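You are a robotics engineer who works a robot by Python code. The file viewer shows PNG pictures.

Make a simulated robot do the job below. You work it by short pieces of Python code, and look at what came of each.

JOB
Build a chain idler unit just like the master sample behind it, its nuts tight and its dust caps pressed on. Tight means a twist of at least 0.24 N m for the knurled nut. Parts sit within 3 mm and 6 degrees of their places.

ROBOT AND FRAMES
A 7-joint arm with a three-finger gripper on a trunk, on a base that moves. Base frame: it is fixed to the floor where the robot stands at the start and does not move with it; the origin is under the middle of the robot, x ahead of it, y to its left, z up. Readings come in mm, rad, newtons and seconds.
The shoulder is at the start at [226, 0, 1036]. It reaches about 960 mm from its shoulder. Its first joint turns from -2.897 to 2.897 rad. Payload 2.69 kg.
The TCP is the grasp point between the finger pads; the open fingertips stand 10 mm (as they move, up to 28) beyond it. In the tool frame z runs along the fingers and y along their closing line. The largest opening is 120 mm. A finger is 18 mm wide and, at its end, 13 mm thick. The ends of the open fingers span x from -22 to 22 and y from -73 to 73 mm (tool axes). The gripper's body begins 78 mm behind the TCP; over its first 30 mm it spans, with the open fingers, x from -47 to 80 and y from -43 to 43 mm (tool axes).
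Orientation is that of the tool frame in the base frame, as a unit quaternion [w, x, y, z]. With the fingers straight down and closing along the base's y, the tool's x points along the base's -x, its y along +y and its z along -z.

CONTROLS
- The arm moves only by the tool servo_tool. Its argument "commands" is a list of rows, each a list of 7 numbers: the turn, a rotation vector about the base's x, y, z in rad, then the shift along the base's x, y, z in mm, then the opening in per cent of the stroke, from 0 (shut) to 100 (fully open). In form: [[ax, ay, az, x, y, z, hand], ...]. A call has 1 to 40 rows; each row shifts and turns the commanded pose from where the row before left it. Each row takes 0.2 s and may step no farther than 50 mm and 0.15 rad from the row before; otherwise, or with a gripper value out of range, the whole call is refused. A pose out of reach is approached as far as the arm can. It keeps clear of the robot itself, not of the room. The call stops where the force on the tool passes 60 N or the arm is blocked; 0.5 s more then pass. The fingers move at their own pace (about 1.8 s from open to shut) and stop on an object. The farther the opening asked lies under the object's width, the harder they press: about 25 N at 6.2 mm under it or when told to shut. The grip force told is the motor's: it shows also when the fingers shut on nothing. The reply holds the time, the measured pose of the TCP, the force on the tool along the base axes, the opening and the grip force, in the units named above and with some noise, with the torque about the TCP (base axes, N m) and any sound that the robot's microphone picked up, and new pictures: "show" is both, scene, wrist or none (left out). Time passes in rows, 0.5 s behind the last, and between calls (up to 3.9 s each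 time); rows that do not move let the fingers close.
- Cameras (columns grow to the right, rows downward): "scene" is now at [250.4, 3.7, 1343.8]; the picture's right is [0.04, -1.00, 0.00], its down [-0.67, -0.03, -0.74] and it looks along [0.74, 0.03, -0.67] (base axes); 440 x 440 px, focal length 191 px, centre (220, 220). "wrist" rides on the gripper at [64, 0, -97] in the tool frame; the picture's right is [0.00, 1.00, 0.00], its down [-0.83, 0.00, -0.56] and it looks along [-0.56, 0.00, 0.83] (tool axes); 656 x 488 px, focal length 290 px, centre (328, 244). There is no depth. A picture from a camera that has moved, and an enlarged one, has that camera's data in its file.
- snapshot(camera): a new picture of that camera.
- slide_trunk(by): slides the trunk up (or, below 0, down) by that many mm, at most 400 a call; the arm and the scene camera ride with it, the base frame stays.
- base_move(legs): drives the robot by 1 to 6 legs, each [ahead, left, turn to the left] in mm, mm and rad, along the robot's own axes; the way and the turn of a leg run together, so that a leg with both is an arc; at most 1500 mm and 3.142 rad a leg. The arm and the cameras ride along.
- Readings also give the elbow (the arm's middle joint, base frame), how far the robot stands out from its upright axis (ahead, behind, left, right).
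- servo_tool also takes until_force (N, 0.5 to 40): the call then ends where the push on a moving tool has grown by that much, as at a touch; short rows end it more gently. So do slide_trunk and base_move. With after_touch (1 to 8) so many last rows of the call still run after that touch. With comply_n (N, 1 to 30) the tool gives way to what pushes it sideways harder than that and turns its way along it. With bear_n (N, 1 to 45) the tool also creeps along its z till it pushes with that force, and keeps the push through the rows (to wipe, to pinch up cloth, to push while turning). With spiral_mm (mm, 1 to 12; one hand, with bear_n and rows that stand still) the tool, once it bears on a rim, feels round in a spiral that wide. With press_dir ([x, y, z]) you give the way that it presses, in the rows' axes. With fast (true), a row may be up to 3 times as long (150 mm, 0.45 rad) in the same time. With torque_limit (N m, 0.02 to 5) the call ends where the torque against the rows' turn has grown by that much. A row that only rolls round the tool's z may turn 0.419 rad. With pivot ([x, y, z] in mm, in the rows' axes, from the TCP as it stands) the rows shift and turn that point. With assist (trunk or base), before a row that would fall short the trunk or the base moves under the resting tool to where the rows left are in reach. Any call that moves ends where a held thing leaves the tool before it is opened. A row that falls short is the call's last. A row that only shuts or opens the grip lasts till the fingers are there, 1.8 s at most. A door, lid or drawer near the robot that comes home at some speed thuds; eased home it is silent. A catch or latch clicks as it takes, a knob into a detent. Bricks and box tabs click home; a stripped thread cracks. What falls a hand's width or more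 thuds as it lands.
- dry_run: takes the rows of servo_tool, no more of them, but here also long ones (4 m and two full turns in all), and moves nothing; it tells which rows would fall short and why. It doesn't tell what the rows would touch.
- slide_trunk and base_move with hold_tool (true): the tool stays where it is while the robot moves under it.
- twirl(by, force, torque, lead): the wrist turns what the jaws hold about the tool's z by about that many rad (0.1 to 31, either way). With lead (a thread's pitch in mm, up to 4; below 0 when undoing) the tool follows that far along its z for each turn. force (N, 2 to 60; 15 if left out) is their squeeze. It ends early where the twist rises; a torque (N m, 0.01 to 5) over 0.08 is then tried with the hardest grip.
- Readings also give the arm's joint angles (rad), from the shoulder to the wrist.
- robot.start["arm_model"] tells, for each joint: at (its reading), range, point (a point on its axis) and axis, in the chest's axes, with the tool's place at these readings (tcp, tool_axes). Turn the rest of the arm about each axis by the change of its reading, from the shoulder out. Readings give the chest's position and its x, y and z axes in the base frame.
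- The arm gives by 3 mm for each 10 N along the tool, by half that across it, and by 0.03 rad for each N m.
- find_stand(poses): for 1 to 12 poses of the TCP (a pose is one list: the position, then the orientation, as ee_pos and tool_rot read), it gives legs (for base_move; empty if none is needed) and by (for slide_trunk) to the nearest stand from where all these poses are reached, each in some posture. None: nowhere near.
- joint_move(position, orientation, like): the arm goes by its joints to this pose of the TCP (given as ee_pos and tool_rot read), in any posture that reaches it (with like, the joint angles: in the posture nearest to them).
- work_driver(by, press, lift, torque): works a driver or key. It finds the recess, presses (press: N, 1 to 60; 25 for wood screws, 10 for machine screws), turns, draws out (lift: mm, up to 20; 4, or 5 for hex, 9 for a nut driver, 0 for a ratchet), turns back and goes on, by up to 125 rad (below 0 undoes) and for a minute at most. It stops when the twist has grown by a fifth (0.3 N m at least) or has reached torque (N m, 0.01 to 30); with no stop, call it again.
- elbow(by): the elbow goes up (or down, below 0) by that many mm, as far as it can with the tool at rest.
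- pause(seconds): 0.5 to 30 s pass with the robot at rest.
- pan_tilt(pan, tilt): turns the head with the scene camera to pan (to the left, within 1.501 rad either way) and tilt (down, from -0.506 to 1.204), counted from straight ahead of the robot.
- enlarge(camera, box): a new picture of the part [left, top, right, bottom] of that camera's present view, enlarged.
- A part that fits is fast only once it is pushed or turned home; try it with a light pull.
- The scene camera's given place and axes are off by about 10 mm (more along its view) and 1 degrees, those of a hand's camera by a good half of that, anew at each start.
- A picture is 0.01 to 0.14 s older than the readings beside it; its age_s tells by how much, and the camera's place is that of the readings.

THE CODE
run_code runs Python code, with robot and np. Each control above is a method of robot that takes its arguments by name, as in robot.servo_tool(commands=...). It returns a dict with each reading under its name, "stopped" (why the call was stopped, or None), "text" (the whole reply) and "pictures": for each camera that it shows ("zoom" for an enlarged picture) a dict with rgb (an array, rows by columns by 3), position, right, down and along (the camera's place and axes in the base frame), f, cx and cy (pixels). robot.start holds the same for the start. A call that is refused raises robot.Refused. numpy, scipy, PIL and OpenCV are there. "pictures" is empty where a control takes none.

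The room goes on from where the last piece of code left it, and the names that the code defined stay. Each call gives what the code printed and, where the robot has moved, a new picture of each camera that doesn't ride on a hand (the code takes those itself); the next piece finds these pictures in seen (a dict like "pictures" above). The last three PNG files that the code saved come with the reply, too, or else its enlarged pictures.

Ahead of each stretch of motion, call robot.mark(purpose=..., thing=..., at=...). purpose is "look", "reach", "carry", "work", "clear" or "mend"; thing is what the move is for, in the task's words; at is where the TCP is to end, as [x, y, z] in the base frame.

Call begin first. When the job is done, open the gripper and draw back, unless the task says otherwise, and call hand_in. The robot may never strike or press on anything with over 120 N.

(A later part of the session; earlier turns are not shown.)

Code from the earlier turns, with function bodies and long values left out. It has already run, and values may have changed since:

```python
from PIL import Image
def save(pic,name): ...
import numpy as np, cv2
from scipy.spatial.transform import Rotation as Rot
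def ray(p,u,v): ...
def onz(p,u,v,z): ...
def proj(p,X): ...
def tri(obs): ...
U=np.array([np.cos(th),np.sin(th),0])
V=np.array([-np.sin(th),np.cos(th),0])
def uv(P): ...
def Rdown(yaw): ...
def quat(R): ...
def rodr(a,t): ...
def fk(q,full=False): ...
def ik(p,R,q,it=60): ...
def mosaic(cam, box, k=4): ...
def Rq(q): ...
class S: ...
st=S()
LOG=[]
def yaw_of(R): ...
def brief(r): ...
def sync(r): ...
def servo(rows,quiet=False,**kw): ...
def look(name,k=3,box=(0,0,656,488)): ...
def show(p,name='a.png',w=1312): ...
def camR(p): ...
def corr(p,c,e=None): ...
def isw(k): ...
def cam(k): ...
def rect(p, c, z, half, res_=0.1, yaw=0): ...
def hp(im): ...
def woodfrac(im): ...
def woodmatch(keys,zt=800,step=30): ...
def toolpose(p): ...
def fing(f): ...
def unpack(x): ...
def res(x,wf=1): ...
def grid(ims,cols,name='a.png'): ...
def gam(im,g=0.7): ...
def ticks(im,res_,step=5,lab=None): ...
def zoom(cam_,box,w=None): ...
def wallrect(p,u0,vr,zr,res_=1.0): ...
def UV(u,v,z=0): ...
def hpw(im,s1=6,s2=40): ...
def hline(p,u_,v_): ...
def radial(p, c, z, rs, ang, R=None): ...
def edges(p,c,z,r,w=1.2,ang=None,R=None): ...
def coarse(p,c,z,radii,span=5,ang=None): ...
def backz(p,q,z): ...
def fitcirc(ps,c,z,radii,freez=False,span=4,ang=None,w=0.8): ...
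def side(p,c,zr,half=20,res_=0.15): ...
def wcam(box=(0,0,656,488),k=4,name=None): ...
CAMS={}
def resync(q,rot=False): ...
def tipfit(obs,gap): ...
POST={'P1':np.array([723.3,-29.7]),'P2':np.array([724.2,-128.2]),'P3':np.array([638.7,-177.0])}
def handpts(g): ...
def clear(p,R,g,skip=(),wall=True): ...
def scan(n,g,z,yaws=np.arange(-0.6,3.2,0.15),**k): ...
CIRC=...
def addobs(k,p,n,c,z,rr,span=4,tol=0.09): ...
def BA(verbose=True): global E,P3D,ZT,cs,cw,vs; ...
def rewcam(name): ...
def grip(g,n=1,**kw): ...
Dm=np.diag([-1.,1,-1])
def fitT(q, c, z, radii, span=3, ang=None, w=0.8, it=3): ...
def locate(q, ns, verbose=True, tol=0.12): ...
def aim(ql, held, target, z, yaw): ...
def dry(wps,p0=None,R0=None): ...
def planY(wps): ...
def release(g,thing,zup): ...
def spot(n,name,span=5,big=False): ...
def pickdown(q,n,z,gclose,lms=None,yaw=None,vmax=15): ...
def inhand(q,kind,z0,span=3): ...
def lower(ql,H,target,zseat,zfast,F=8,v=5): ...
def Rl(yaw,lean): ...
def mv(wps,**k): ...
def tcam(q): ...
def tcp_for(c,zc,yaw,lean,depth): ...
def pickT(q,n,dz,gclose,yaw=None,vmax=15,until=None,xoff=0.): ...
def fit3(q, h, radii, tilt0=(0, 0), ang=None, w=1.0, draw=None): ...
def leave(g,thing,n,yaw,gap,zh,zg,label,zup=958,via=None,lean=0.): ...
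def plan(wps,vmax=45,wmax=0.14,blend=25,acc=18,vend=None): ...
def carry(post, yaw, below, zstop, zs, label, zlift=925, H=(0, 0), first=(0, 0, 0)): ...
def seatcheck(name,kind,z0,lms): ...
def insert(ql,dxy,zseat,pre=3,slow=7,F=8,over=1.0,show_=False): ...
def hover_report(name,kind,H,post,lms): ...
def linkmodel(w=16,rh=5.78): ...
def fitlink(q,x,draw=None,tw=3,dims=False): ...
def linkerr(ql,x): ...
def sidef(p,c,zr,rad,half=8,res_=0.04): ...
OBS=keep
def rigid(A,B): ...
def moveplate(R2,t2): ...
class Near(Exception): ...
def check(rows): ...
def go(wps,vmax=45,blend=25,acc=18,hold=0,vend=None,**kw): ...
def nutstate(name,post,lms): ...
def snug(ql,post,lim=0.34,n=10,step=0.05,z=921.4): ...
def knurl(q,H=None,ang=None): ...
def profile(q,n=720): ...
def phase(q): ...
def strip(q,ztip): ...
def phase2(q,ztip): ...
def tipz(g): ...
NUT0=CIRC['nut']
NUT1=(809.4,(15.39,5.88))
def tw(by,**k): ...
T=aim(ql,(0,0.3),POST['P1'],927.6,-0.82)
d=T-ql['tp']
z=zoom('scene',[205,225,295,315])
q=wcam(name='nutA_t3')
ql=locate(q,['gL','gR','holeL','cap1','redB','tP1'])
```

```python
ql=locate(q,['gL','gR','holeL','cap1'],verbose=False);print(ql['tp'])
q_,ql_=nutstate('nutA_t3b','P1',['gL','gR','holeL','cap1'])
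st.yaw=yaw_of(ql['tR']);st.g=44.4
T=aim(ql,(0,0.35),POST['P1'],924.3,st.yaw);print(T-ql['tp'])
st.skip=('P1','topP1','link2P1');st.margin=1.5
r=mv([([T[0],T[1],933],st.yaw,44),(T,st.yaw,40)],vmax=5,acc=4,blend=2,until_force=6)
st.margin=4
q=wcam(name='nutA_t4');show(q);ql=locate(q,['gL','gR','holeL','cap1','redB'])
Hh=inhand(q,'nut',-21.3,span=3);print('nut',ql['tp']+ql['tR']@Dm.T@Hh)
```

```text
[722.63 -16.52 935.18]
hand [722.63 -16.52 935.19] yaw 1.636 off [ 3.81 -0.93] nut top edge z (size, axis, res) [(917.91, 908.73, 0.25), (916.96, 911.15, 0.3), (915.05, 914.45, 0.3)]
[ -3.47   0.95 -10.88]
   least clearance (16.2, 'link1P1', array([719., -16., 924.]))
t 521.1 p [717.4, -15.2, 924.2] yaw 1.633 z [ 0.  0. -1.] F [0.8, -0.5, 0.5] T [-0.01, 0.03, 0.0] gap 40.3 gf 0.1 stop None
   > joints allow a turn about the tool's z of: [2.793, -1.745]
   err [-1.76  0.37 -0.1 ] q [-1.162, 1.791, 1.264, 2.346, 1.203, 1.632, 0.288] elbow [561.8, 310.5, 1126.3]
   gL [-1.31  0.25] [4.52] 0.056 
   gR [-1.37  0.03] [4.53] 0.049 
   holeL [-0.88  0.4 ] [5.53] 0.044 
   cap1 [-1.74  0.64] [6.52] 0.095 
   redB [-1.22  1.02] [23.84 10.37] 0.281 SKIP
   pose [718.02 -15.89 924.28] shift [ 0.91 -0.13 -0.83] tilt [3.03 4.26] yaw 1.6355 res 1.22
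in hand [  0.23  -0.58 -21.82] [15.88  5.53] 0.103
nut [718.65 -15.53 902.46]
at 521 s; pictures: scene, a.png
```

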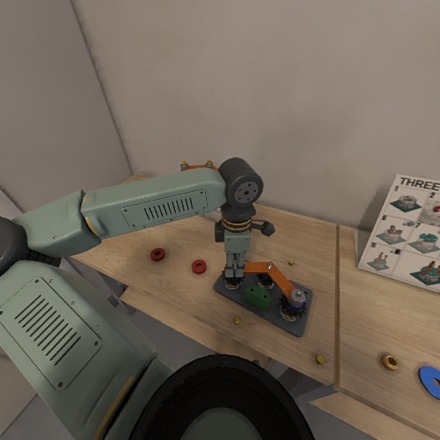

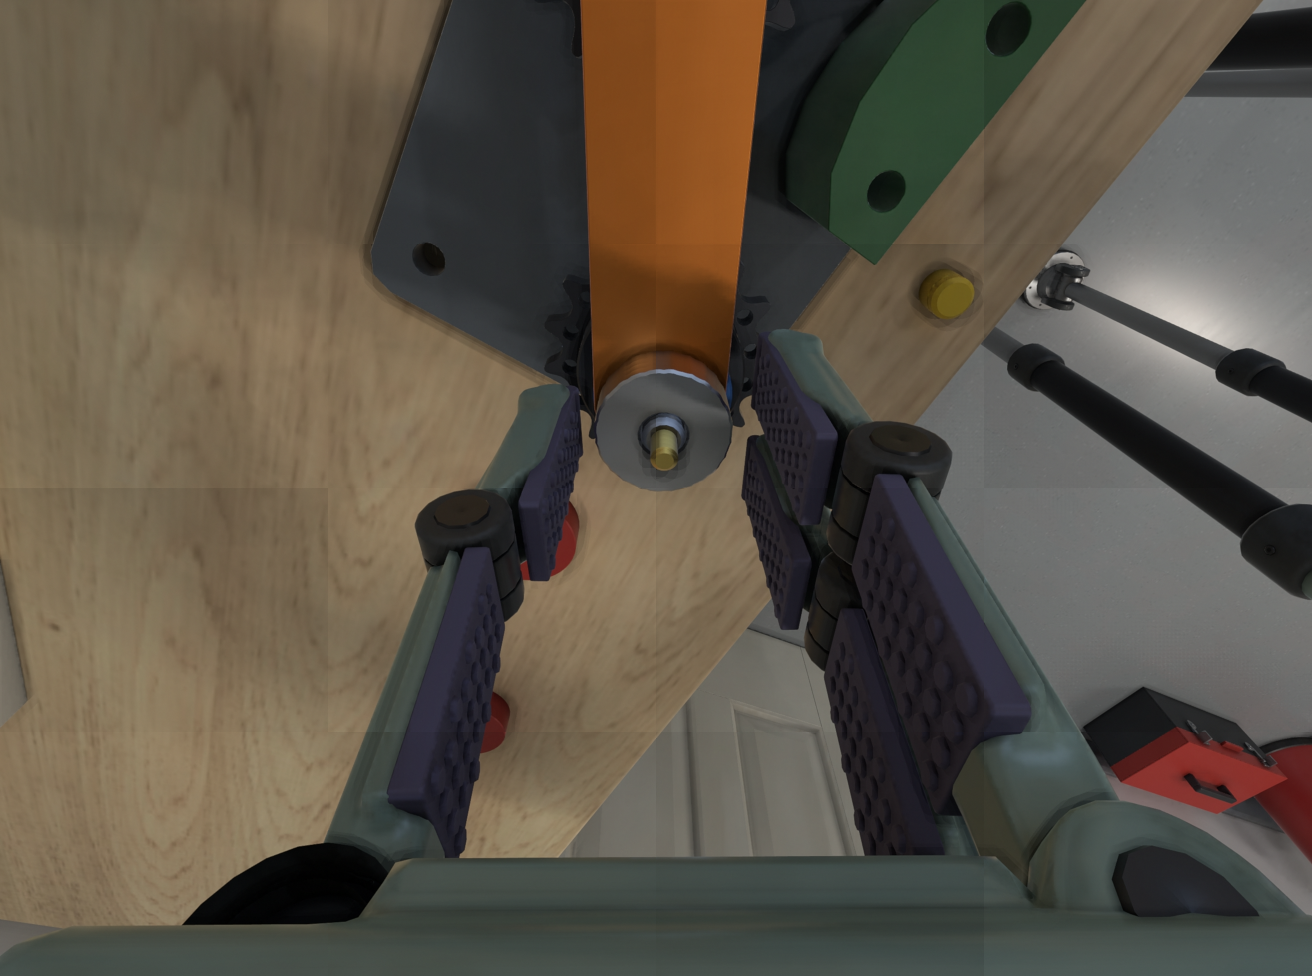

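```python
robot.mark(purpose='work',thing='second knurled nut',at=[718.8,-15.6,924.0])
d=aim(ql,(0,0.3),POST['P1'],924.0,yaw_of(ql['tR']))-ql['tp'];print(d)
r=servo([[0,0,0,float(d[0])*0.7,float(d[1])*0.7,-0.3,28],[0,0,0,0,0,0,0],[0,0,0,0,0,0,0]]);st.g=0
r=servo([[0,0,-0.12,0,0,-0.02,0]]*16,torque_limit=0.21)
q=wcam(name='nutA_t5');show(q);ql=locate(q,['gL','gR','holeL','cap1','cap2','tP3','tP2','redB'])
Hh=inhand(q,'nut',-21.3,span=3);print('nut',ql['tp']+ql['tR']@Dm.T@Hh)
```

```text
[ 1.09  0.31 -0.28]
t 522.5 p [717.9, -15.2, 924.2] yaw 1.630 z [-0.  0. -1.] F [-2.7, 0.4, 0.4] T [-0.01, 0.06, -0.01] gap 30.9 gf 24.8 stop None
   > mean force: [-2.62, -0.3, 0.11]
   > joints allow a turn about the tool's z of: [2.793, -1.745]
t 523.5 p [718.9, -16.1, 924.6] yaw 1.490 z [-0.  0. -1.] F [-1.4, -0.8, 0.5] T [-0.02, 0.02, -0.15] gap 31.1 gf 25.0 stop stopped in row 3: the torque grew by the amount asked; the commanded pose is now the measured one
   > joints allow a turn about the tool's z of: [2.618, -1.745]
   > stopped in row 3: the torque grew by the amount asked; the commanded pose is now the measured one
   gL [-0.57  0.39] [4.49] 0.068 
   holeL [-1.15  0.32] [5.48] 0.055 
   cap1 [-0.62  0.31] [6.64] 0.183 SKIP
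   redB [-1.2  -0.13] [23.83 10.41] 0.172 SKIP
   pose [719.   -15.68 924.07] shift [ 0.77 -0.45  0.66] tilt [0.65 1.51] yaw 1.4923 res 0.33
in hand [  0.13   0.37 -21.66] [15.89  5.57] 0.134
nut [718.66 -15.49 902.4 ]
at 524 s; pictures: scene, a.png
```

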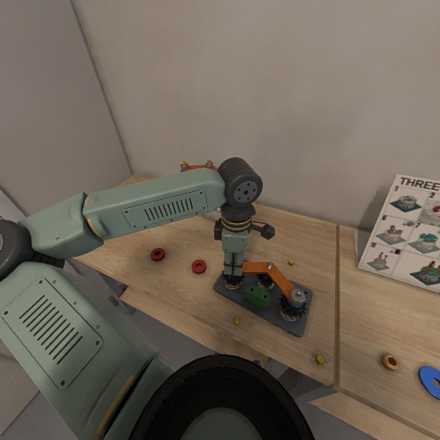

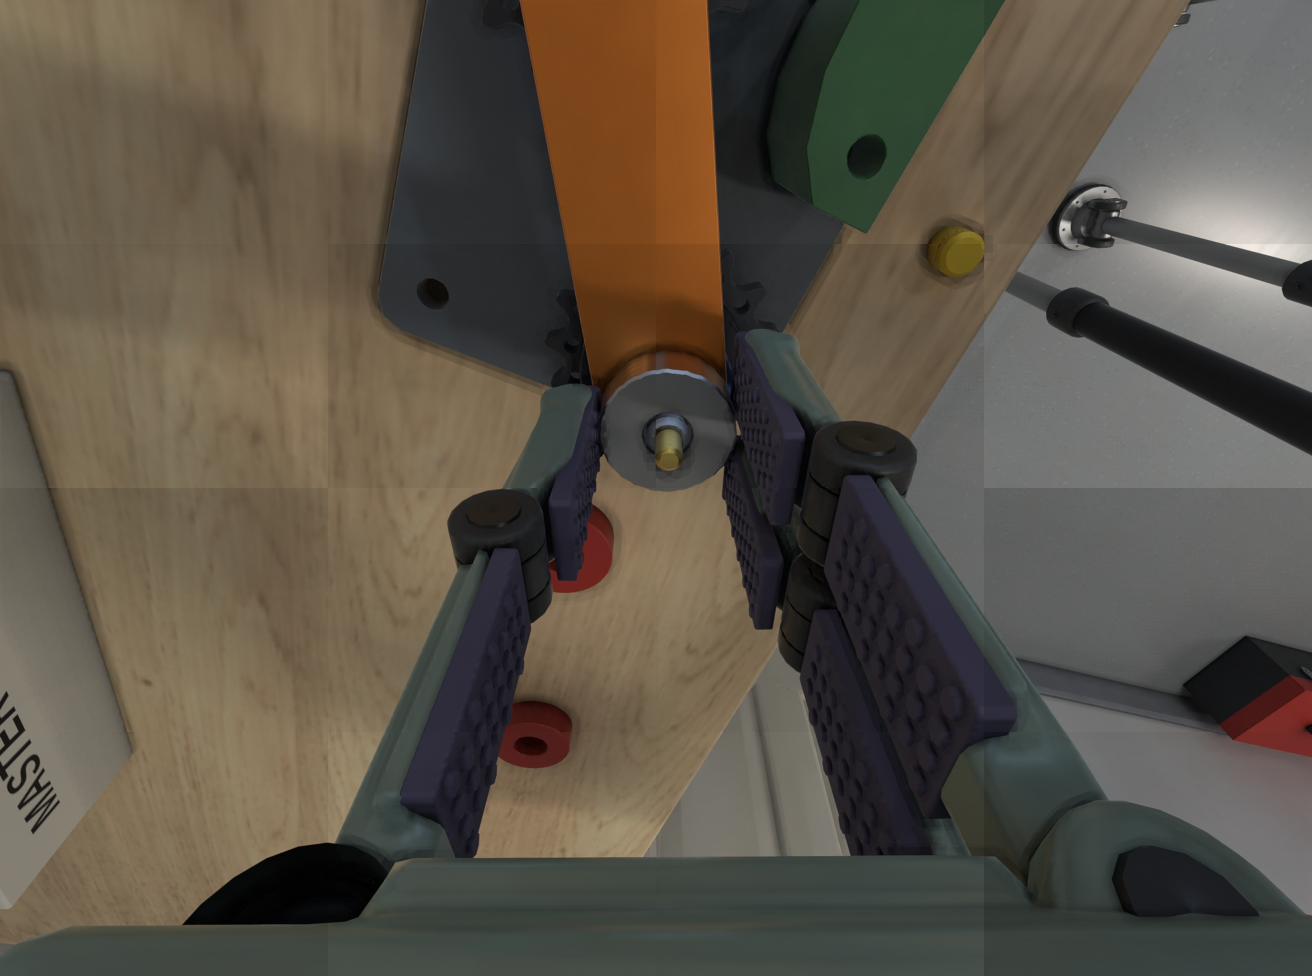

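```python
I0=phase2(q,914.4-ql['tp'][2])
r=servo([[0,0,-0.15,0,0,0,0],[0,0,-0.3,0,0,0,0],[0,0,-0.3,0,0,0,0],[0,0,-0.1,0,0,0,0],[0,0,-0.04,0,0,0,0]])
q=wcam(name='nutA_t6');show(q);ql=locate(q,['gL','gR','holeL','cap1','cap2','tP3','tP2','redB'])
Hh=inhand(q,'nut',-21.3,span=3);print('nut',ql['tp']+ql['tR']@Dm.T@Hh)
I1=phase2(q,914.4-ql['tp'][2])
```

```text
[ 0.43  0.4  -9.67] 1.492 [(1.93, 6.8), (1.2, 7.5)]
t 524.9 p [719.2, -16.6, 926.1] yaw 0.601 z [-0.01 -0.01 -1.  ] F [-4.5, -2.7, -0.2] T [-0.11, 0.09, 0.23] gap 30.4 gf 24.7 stop None
   > joints allow a turn about the tool's z of: [1.745, -2.269]
   gL [-0.32  0.73] [4.51] 0.077 
   holeL [-0.13  0.31] [5.4] 0.187 SKIP
   cap2 [-0.16  1.47] [6.8] 0.136 SKIP
   tP2 [-1.7   1.19] [2.28] 0.103 
   redB [ 1.76 -2.46] [24.05 10.14] 0.332 SKIP
   pose [718.18 -15.51 927.44] shift [ 0.18 -0.22  1.74] tilt [-4.14 -4.33] yaw 0.6112 res 1.18
in hand [  0.71   0.17 -22.38] [15.89  5.33] 0.153
nut [718.57 -15.06 905.06]
[ -1.01  -1.12 -13.04] 0.606 [(-2.66, 4.8), (-2.97, 5.5)]
at 525 s; pictures: scene, a.png
```

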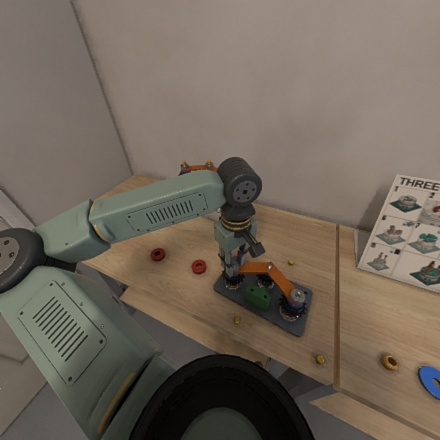

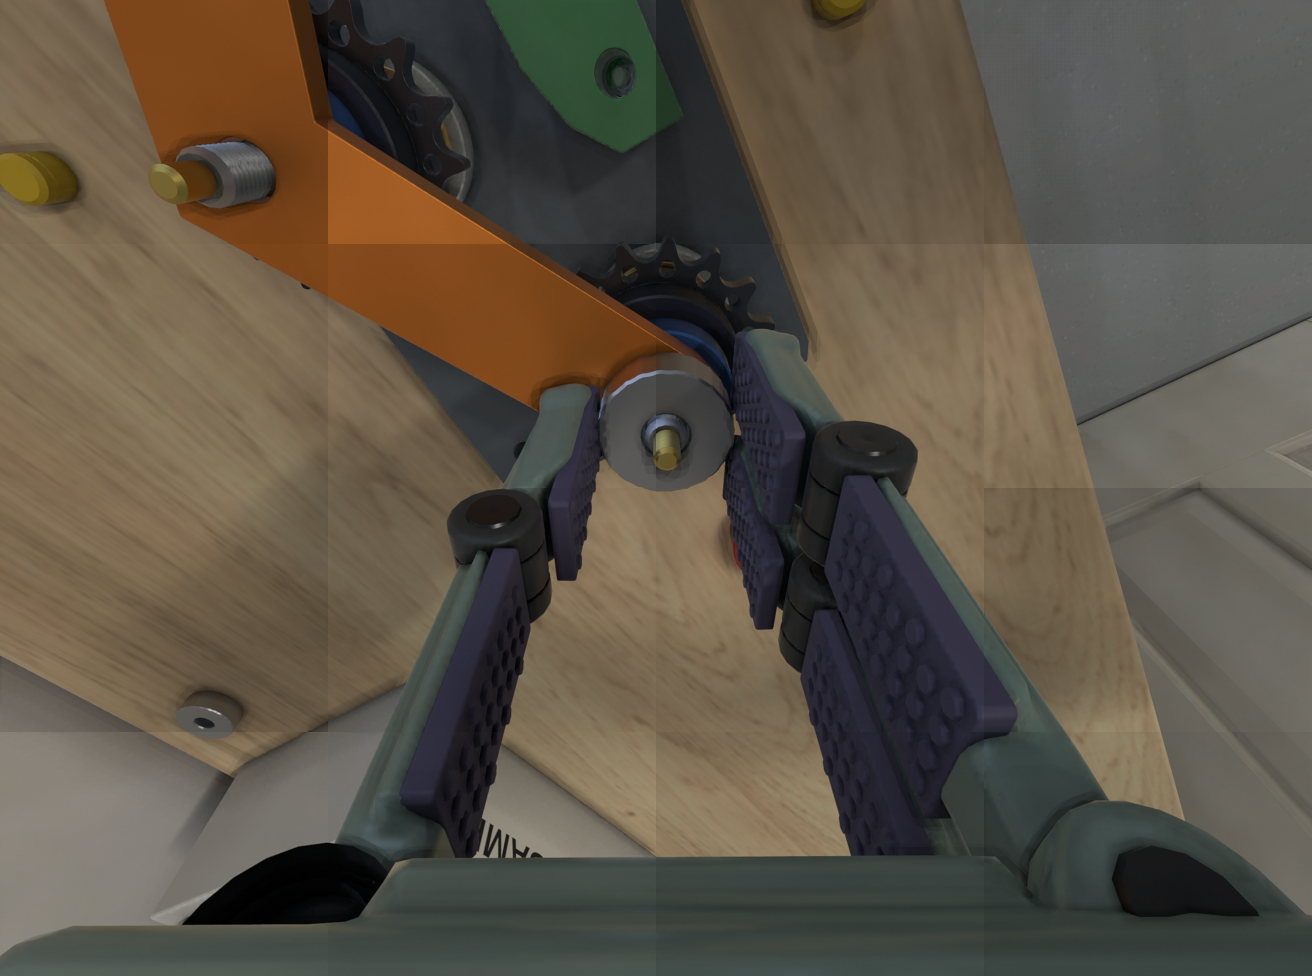

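```python
ims=[]
for nm,zt in (('nutA_t4',-9.9),('nutA_t5',-9.8),('nutA_t6',-10.4)):
    I=phase2(CAMS[nm],zt)
    q_=CAMS[nm];t=tcam(q_);c_,r_,e=fitcirc([t],(0.5,0.3),zt,(2.0,),span=2.5,w=0.4)
    ims.append(gam(rect(t,c_,zt-11.4,19,0.06,yaw=-yaw_of(q_['tR']))))
Image.fromarray(np.hstack(ims)).save('a.png')
```

```text
[ 0.61 -0.48 -9.9 ] 1.636 [(1.53, 4.7), (1.33, 6.4)]
[ 0.44  0.42 -9.8 ] 1.492 [(1.88, 6.9), (1.23, 7.6)]
[  0.83   0.02 -10.4 ] 0.606 [(2.43, 4.7), (2.27, 6.5)]
at 525 s; pictures: a.png
```

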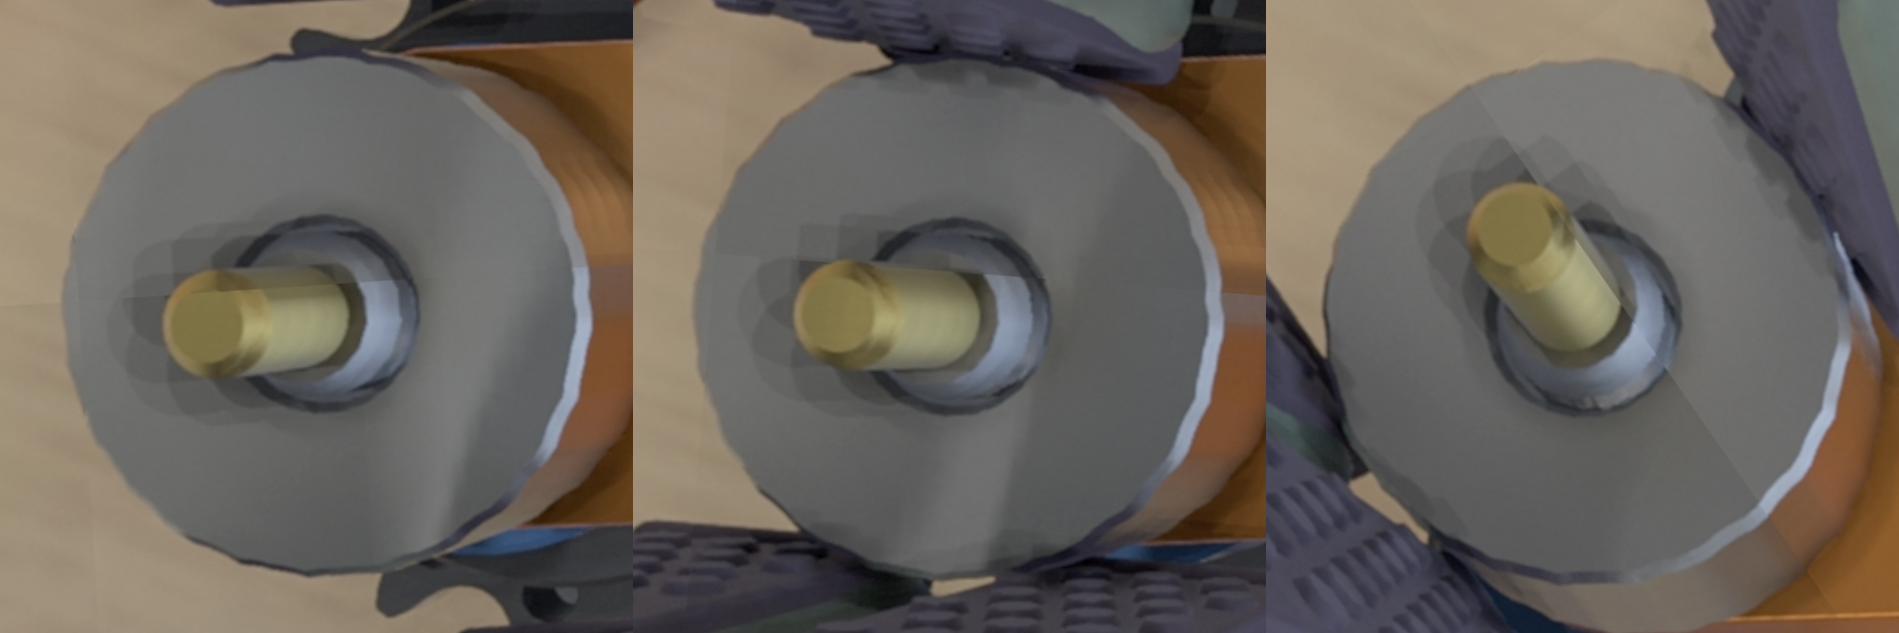

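```python
r=servo([[0,0,-0.415,0,0,0,0],[0,0,-0.415,0,0,0,0],[0,0,-0.1,-0.5,-0.3,0,0]])
q=wcam(name='nutA_t7');show(q);ql=locate(q,['gL','gR','holeL','cap1','cap2','tP3','redB'])
Hh=inhand(q,'nut',-22,span=3);print('nut',ql['tp']+ql['tR']@Dm.T@Hh)
I1=phase2(q,Hh[2]+12.05)
```

```text
t 525.8 p [719.4, -17.1, 926.0] yaw -0.325 z [ 0. -0. -1.] F [0.0, -2.4, -0.4] T [-0.12, 0.04, 0.17] gap 31.1 gf 25.2 stop None
   > joints allow a turn about the tool's z of: [0.873, -2.269]
   gL [-0.78  1.13] [4.43] 0.03 
   gR [-1.01  1.29] [4.47] 0.042 
   holeL [-0.95  0.44] [5.49] 0.053 
   cap2 [-1.76  2.08] [7.28] 0.035 SKIP
   redB [-0.23  0.49] [23.92 10.27] 0.023 
   pose [718.36 -15.71 925.4 ] shift [ 0.61 -0.77  0.27] tilt [ 1.5  -2.09] yaw -0.3179 res 0.74
in hand [ -0.07   0.51 -22.19] [15.89  5.42] 0.165
nut [718.49 -15.25 903.2 ]
[  0.02   0.3  -10.14] -0.322 [(0.55, 10.5), (0.91, 6.3)]
at 526 s; pictures: scene, a.png
```

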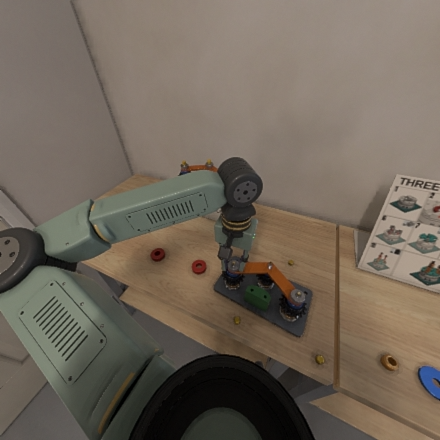

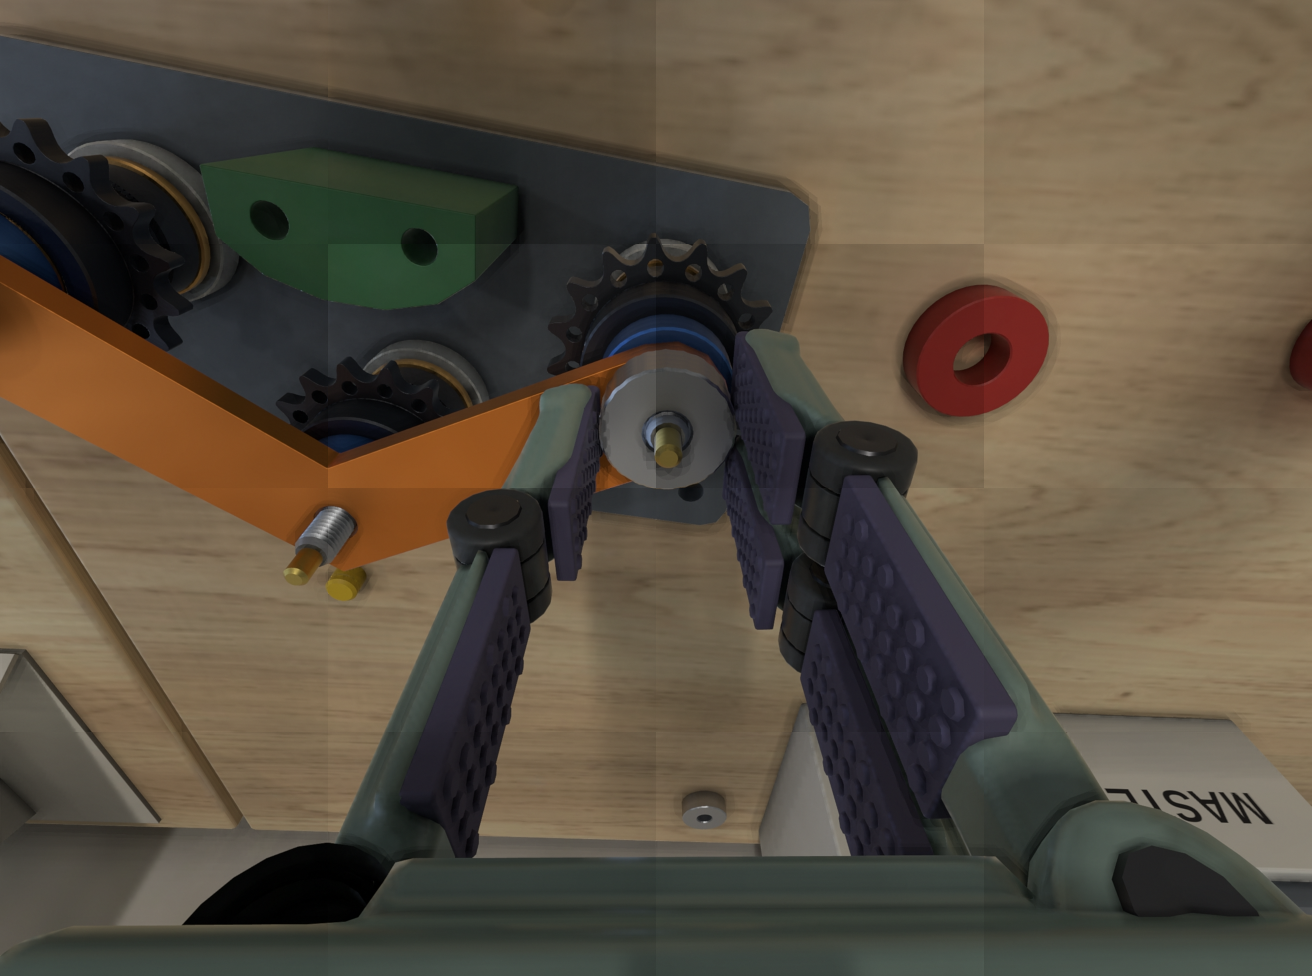

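```python
OBS['nutP1']=(*POST['P1'],16,903.)
st.p=ql['tp'].copy();st.R=ql['tR'].copy();st.yaw=yaw_of(st.R);st.g=31
c=np.array(OBS['nutC'][:2]);print(c@U[:2],c@V[:2])
# refine the nut's place from this picture
c_,r_,e=fitcirc([ql],c,808.65,NUT0[1],span=4);print(c_,r_,e)
scan('nutC',46,830,yaws=np.arange(0.8,1.65,0.1))
m=c-50*V[:2]
wps=[([st.p[0],st.p[1],964],None,44),([850,-70,962],0.6,46),([m[0],m[1],905],1.18,46),([c[0],c[1],860],1.18,46)]
dry([(w[0],w[1]) for w in wps]+[([c[0],c[1],829],1.18)])
st.skip=('P1','topP1','link2P1','nutP1')
rows,*_=plan([(w[0],Rl(st.yaw if w[1] is None else w[1],0),w[2]) for w in wps],blend=20);print(len(rows));check(rows)
for r_ in LOG:
    if r_['ee_pos'][0]>980: print(r_['time'],r_['ee_pos'],r_['joint angles'],r_['elbow'],r_['robot x, y, heading'])
```

```text
1030.7003103603704 321.1244466293969
[1076.16  -97.96  808.65] [16.14  5.03] 0.1542093686293562
nutC [(0.8, 5.9, 'box0'), (0.9, 8.0, 'box1'), (1.0, 8.1, 'box1'), (1.1, 9.2, 'box1'), (1.2, 10.9, 'box1'), (1.3, 9.4, 'box1'), (1.4, 8.2, 'box1'), (1.5, 8.0, 'box1'), (1.6, 8.0, 'box1')]
every row is in reach
17
   least clearance (8.7, 'link1P1', array([718., -16., 931.]))
71.1 [981.5, 77.5, 828.5] [-0.887, 1.606, 1.534, 1.496, 1.562, 1.543, 2.843] [650.7, 260.8, 1048.7] [168.2, 2.4, 0.006]
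72.2 [980.5, 79.2, 828.1] [-0.887, 1.606, 1.534, 1.496, 1.562, 1.543, 2.843] [646.9, 259.0, 1049.5] [168.2, 2.4, 0.006]
111.7 [1061.4, -166.2, 851.1] [-0.166, 1.682, 1.637, 0.836, 1.445, 1.59, 2.681] [753.0, 23.3, 1075.4] [168.2, 2.4, 0.006]
113.0 [1060.6, -166.6, 826.5] [-0.162, 1.651, 1.655, 0.838, 1.459, 1.567, 2.676] [756.7, 27.0, 1061.6] [168.2, 2.5, 0.006]
114.3 [1060.1, -165.8, 828.7] [-0.166, 1.653, 1.653, 0.841, 1.457, 1.567, 2.676] [755.5, 25.7, 1063.1] [168.2, 2.5, 0.006]
142.6 [1000.4, 188.3, 886.8] [-0.887, 1.684, 1.497, 1.175, 1.492, 1.686, 2.796] [647.8, 258.1, 1078.1] [168.2, 2.4, 0.006]
143.6 [1003.1, 183.1, 864.3] [-0.881, 1.655, 1.518, 1.185, 1.511, 1.655, 2.779] [652.9, 253.5, 1068.6] [168.2, 2.4, 0.006]
144.8 [1001.4, 184.5, 863.0] [-0.89, 1.655, 1.517, 1.196, 1.515, 1.648, 2.773] [648.2, 260.5, 1067.4] [168.2, 2.4, 0.006]
180.4 [996.9, -75.0, 850.1] [-0.536, 1.749, 1.662, 1.337, 1.377, 1.531, 1.187] [717.5, 152.9, 1095.8] [168.2, 2.4, 0.006]
181.7 [1001.3, -68.3, 829.4] [-0.541, 1.723, 1.682, 1.333, 1.398, 1.503, 1.189] [717.4, 154.1, 1085.6] [168.2, 2.4, 0.006]
183.1 [999.7, -69.9, 829.2] [-0.539, 1.723, 1.682, 1.333, 1.398, 1.503, 1.189] [717.4, 154.1, 1085.6] [168.2, 2.4, 0.006]
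at 526 s; pictures: scene
```

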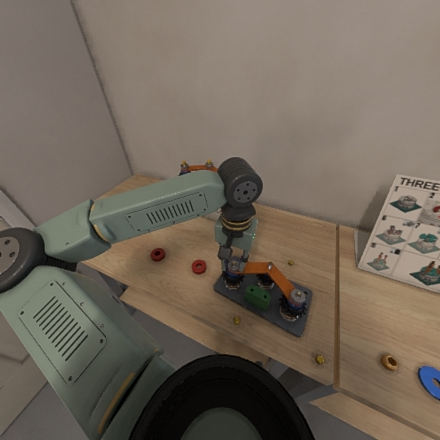

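```python
print(st.last['elbow'],st.last['joint angles'])
release(42,'second knurled nut',964.)
robot.mark(purpose='reach',thing='third knurled nut',at=[float(c[0]),float(c[1]),830.])
m=c-45*V[:2];h=c-8*V[:2]
wps=[([st.p[0],st.p[1],964],None,44),([850,-70,962],0.5,46),([m[0],m[1],905],1.18,46),([h[0],h[1],860],1.18,46)]
r=mv(wps,blend=20)
st.skip=()
q,cc,ok=spot('nutC','nutC_h');show(q)
```

```text
[578.0, 310.1, 1095.5] [-1.129, 1.693, 1.225, 2.344, 1.241, 1.724, 2.211]
   least clearance (8.8, 'link1P1', array([718., -16., 931.]))
t 530.0 p [1071.2, -103.6, 858.3] yaw 1.169 z [-0.01 -0.   -1.  ] F [-0.8, 0.0, -0.1] T [-0.02, 0.0, -0.05] gap 45.7 gf 0.0 stop None
   > joints allow a turn about the tool's z of: [1.571, -4.363]
   err [-0.94  0.79 -1.7 ] q [-0.255, 1.723, 1.71, 0.833, 1.361, 1.578, 1.407] elbow [750.5, 60.2, 1087.9]
spot nutC [1074.88  -97.59  808.65] [15.93  5.32] 0.042 moved [-0.32 -0.59] rel [  4.06   6.25 -49.9 ] tilt [-7.3 -1.2] OK
at 530 s; pictures: scene, a.png
```

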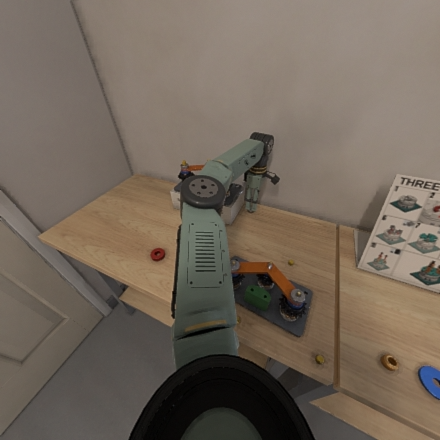

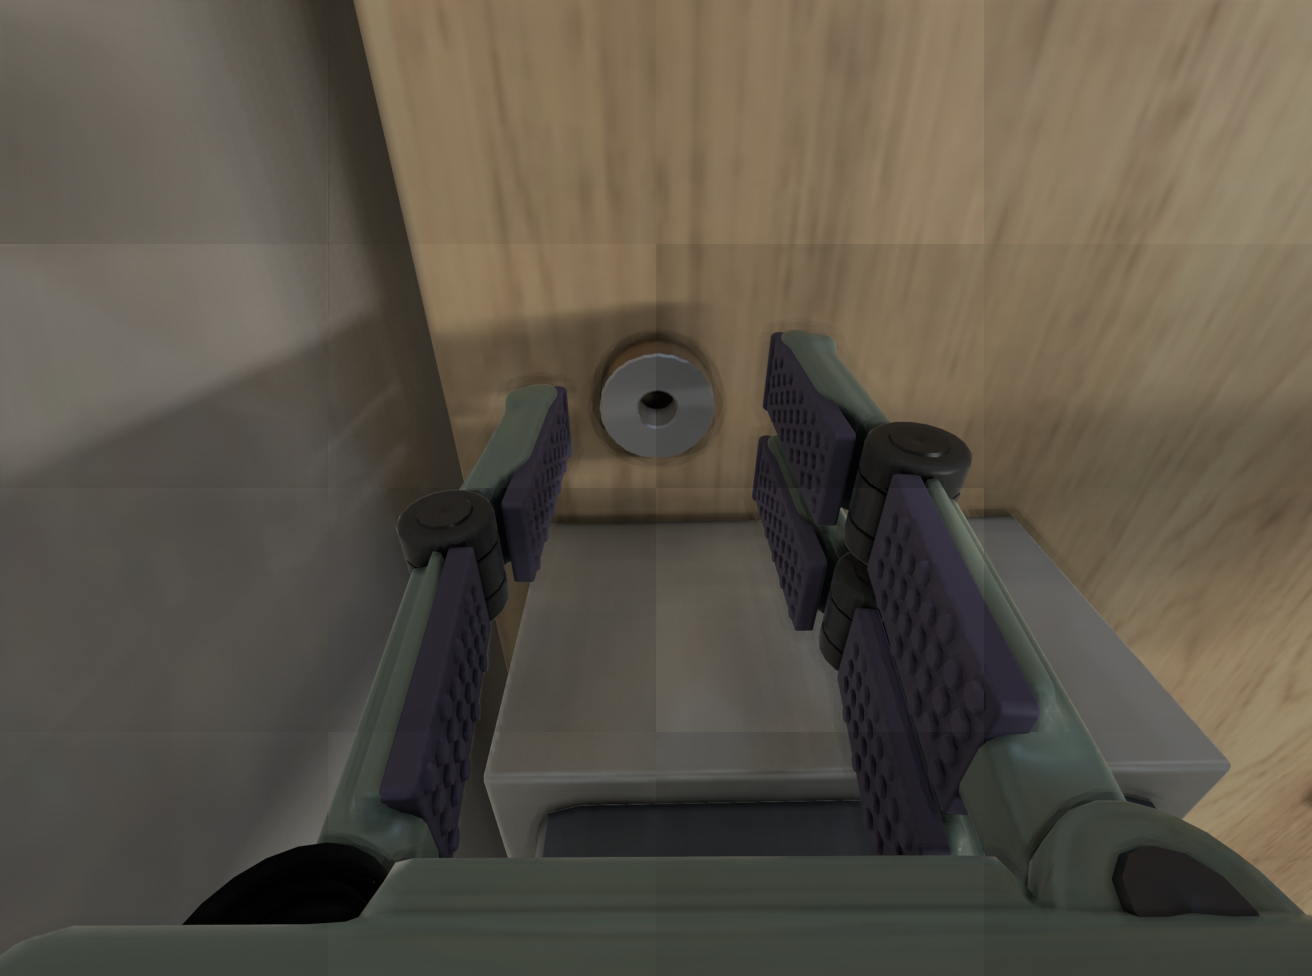

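```python
CIRC['nut']=NUT0
st.skip=('nutC',);st.yaw=yaw_of(q['tR'])
cC,r=pickT(q,'nutC',21.2,25,yaw=1.18,vmax=8,until=6)
st.skip=()
q=wcam(name='nutC_g');show(q)
H=inhand(q,'nut',-21.2)
```

```text
hand [1071.01 -103.12  858.09] z by size 858.07 part [1074.99  -97.08  808.65] rel [  3.98   6.05 -49.44] 0.048
   least clearance (11.2, 'box1', array([1075.,  -97.,  830.]))
t 531.5 p [1076.0, -97.9, 832.4] yaw 1.172 z [ 0. -0. -1.] F [0.2, 0.4, -0.3] T [0.02, -0.01, 0.0] gap 45.7 gf 0.0 stop None
   > joints allow a turn about the tool's z of: [1.571, -4.363]
   err [ 1.01 -0.82  2.55] q [-0.262, 1.686, 1.726, 0.833, 1.381, 1.532, 1.415] elbow [755.2, 61.1, 1071.8]
t 532.6 p [1076.0, -97.8, 832.5] yaw 1.172 z [ 0. -0. -1.] F [0.2, -0.1, -0.1] T [0.01, -0.03, -0.01] gap 30.8 gf 21.6 stop None
   > mean force: [0.05, 0.03, 0.13]
   > joints allow a turn about the tool's z of: [1.571, -4.363]
in hand [  0.05   0.29 -21.95] [15.88  5.3 ] 0.049
at 533 s; pictures: scene, a.png
```

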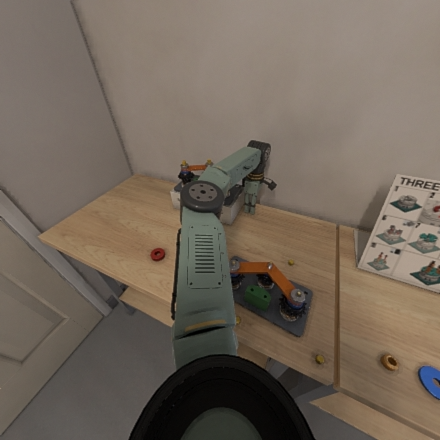

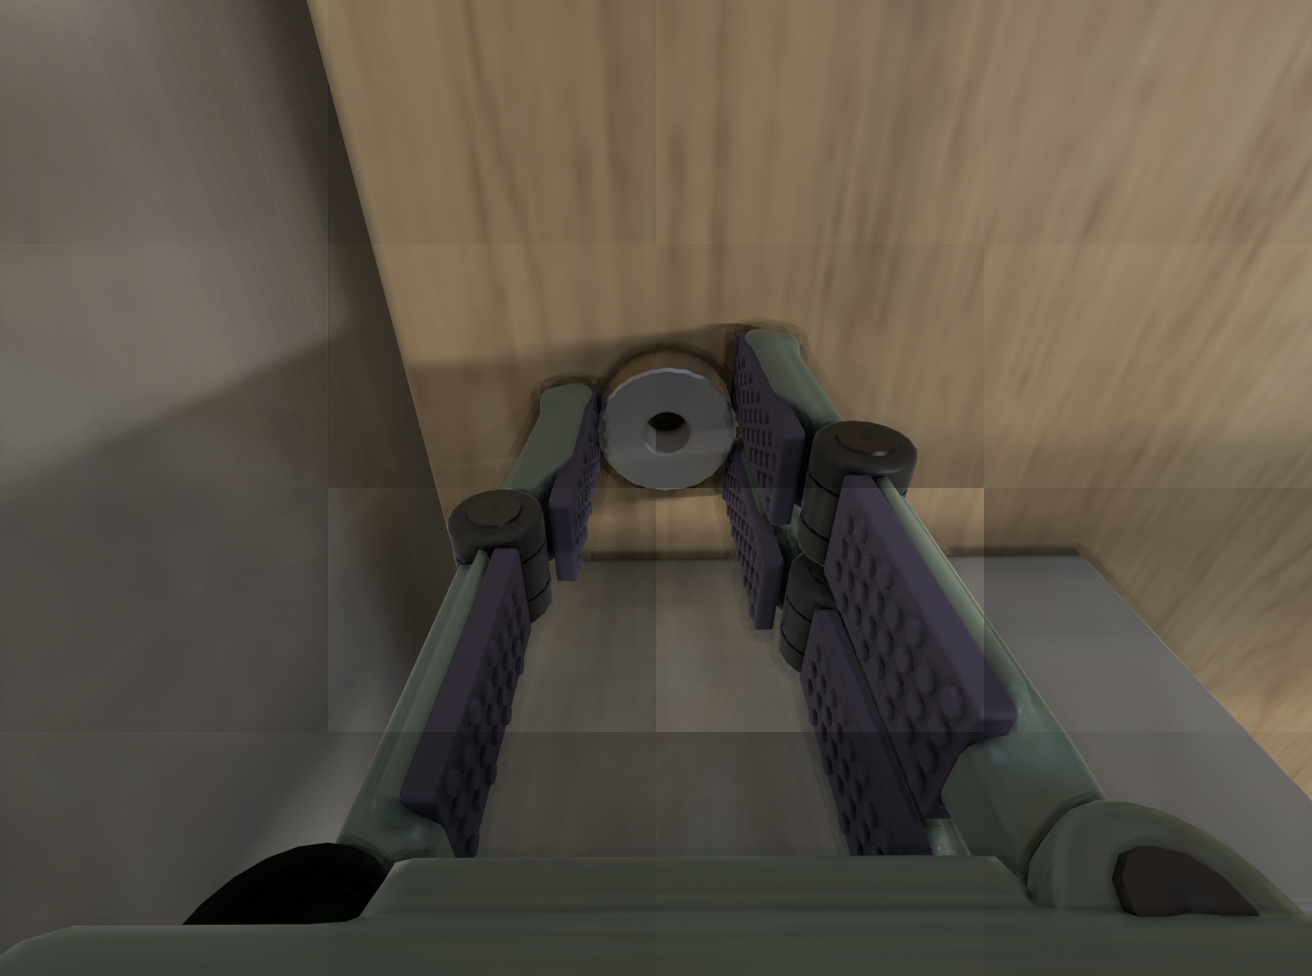

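```python
st.p=np.array([1075.6,-97.3,830.6]);st.R=q['tR'].copy();st.yaw=yaw_of(st.R)
st.skip=('P2',)
P=POST['P2']-Rot.from_euler('z',3.7).apply([H[0],H[1],0])[:2];below=33.2
robot.mark(purpose='carry',thing='third knurled nut',at=[float(P[0]),float(P[1]),932.])
x,y=st.p[:2];a=np.array([x,y])-3*V[:2];b=np.array([x,y])-45*V[:2]-25*U[:2]
wps=[([a[0],a[1],850],1.18,None),([b[0],b[1],900],1.25,None),([860,-135,970],2.6,None),([P[0],P[1],972],3.7,None),([P[0],P[1],920+below],3.7,None)]
dry([(w[0],w[1]) for w in wps])
r=mv(wps,blend=20,vend=13)
q=wcam(name='nutC_p');show(q)
Hh=inhand(q,'nut',-21.9)
ql=locate(q,['gL','gR','tP1','tP3','cap1','cap3','holeL','holeR','cap2'])
print('nut',ql['tp']+ql['tR']@Dm.T@Hh,POST['P2'])
```

```text
every row is in reach
   least clearance (16.5, 'box1', array([1075.,  -98.,  836.]))
t 537.7 p [723.7, -115.3, 956.3] yaw -2.582 z [-0. -0. -1.] F [1.2, -0.3, -0.9] T [0.01, -0.01, -0.01] gap 30.8 gf 21.8 stop None
   > joints allow a turn about the tool's z of: [5.061, -1.047]
   err [ 0.75 -1.56  3.1 ] q [-0.864, 1.915, 1.265, 2.232, 1.112, 1.587, -1.979] elbow [640.7, 235.8, 1171.4]
in hand [  0.52   0.5  -23.15] [15.87  5.58] 0.111
   gL [-2.68 -0.88] [4.49] 0.04 
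   gR [-2.71 -0.56] [4.17] 0.113 
   tP1 [-2.76 -0.67] [2.02] 0.015 
   tP3 [-3.43 -1.18] [2.1] 0.062 
   cap1 [-2.99 -0.51] [6.35] 0.138 SKIP
   cap3 [-1.12 -2.95] [6.59] 0.338 SKIP
   holeR [-2.91 -2.02] [5.59] 0.223 SKIP
   cap2 [-1.75 -2.19] [6.45] 0.095 
   pose [ 724.34 -114.14  954.74] shift [ 2.62  0.84 -0.8 ] tilt [-7.08 -1.68] yaw -2.5795 res 3.23
nut [ 724.   -114.88  931.59] [ 723.06 -114.01]
at 538 s; pictures: scene, a.png
```

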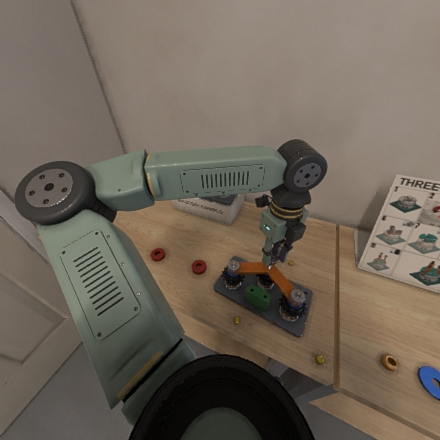

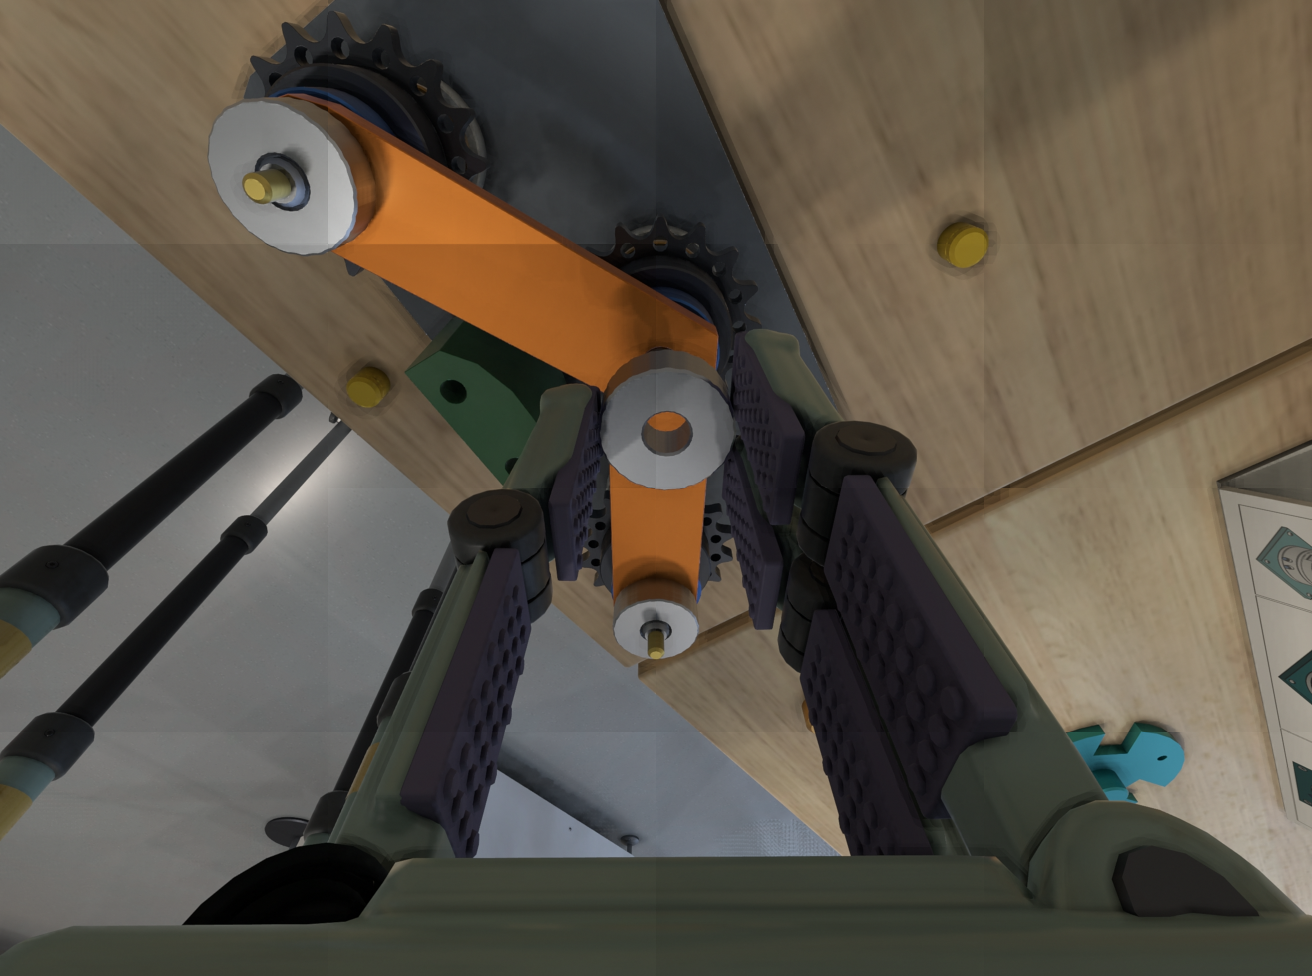

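```python
ql=locate(q,['gL','tP1','tP3'],verbose=False)
T=aim(ql,H,POST['P2'],940,3.7);d=T-ql['tp'];print(ql['tp'],d)
rv=Rot.from_matrix(Rl(yaw_of(ql['tR']),0)@ql['tR'].T).as_rotvec()*0.7;print(rv)
g=st.g/1.2
rows=[[float(rv[0]),float(rv[1]),0,float(d[0])*0.85,float(d[1])*0.85,-3.0,g]]+[[0,0,0,0,0,-4.5,g]]*2+[[0,0,0,0,0,-2.5,g]]*2+[[0,0,0,0,0,-1.5,g]]*6
r=servo(rows,until_force=4)
q=wcam(name='nutC_p3');show(q)
Hh=inhand(q,'nut',-21.9)
ql=locate(q,['gL','tP1','tP3'])
print('nut',ql['tp']+ql['tR']@Dm.T@Hh,ql['tp']+ql['tR']@Dm.T@H)
```

```text
[ 724.35 -114.15  955.03] [ -1.4    0.42 -15.03]
[ 0. -0. -0.]
t 540.2 p [720.9, -114.4, 934.2] yaw -2.585 z [-0. -0. -1.] F [-0.3, -0.7, 0.1] T [-0.03, -0.02, 0.02] gap 30.8 gf 21.6 stop stopped in row 10: the force on the tool changed by as much as was asked; the commanded pose now lies on the row's line, as far along as the tool got
   > joints allow a turn about the tool's z of: [5.061, -1.047]
   > stopped in row 10: the force on the tool changed by as much as was asked; the commanded pose now lies on the row's line, as far along as the tool got
in hand [  0.96   0.3  -24.13] [15.88  5.72] 0.15
   gL [-2.07 -1.25] [4.5] 0.041 
   tP1 [-2.11 -0.78] [2.02] 0.018 
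   tP3 [-2.98 -1.96] [2.04] 0.025 
   pose [ 723.17 -113.62  932.64] shift [ 1.7   1.22 -0.91] tilt [-4.87 -2.  ] yaw -2.5799 res 0.74
nut [ 722.4  -114.43  908.51] [ 723.18 -113.94  910.69]
at 540 s; pictures: scene, a.png
```

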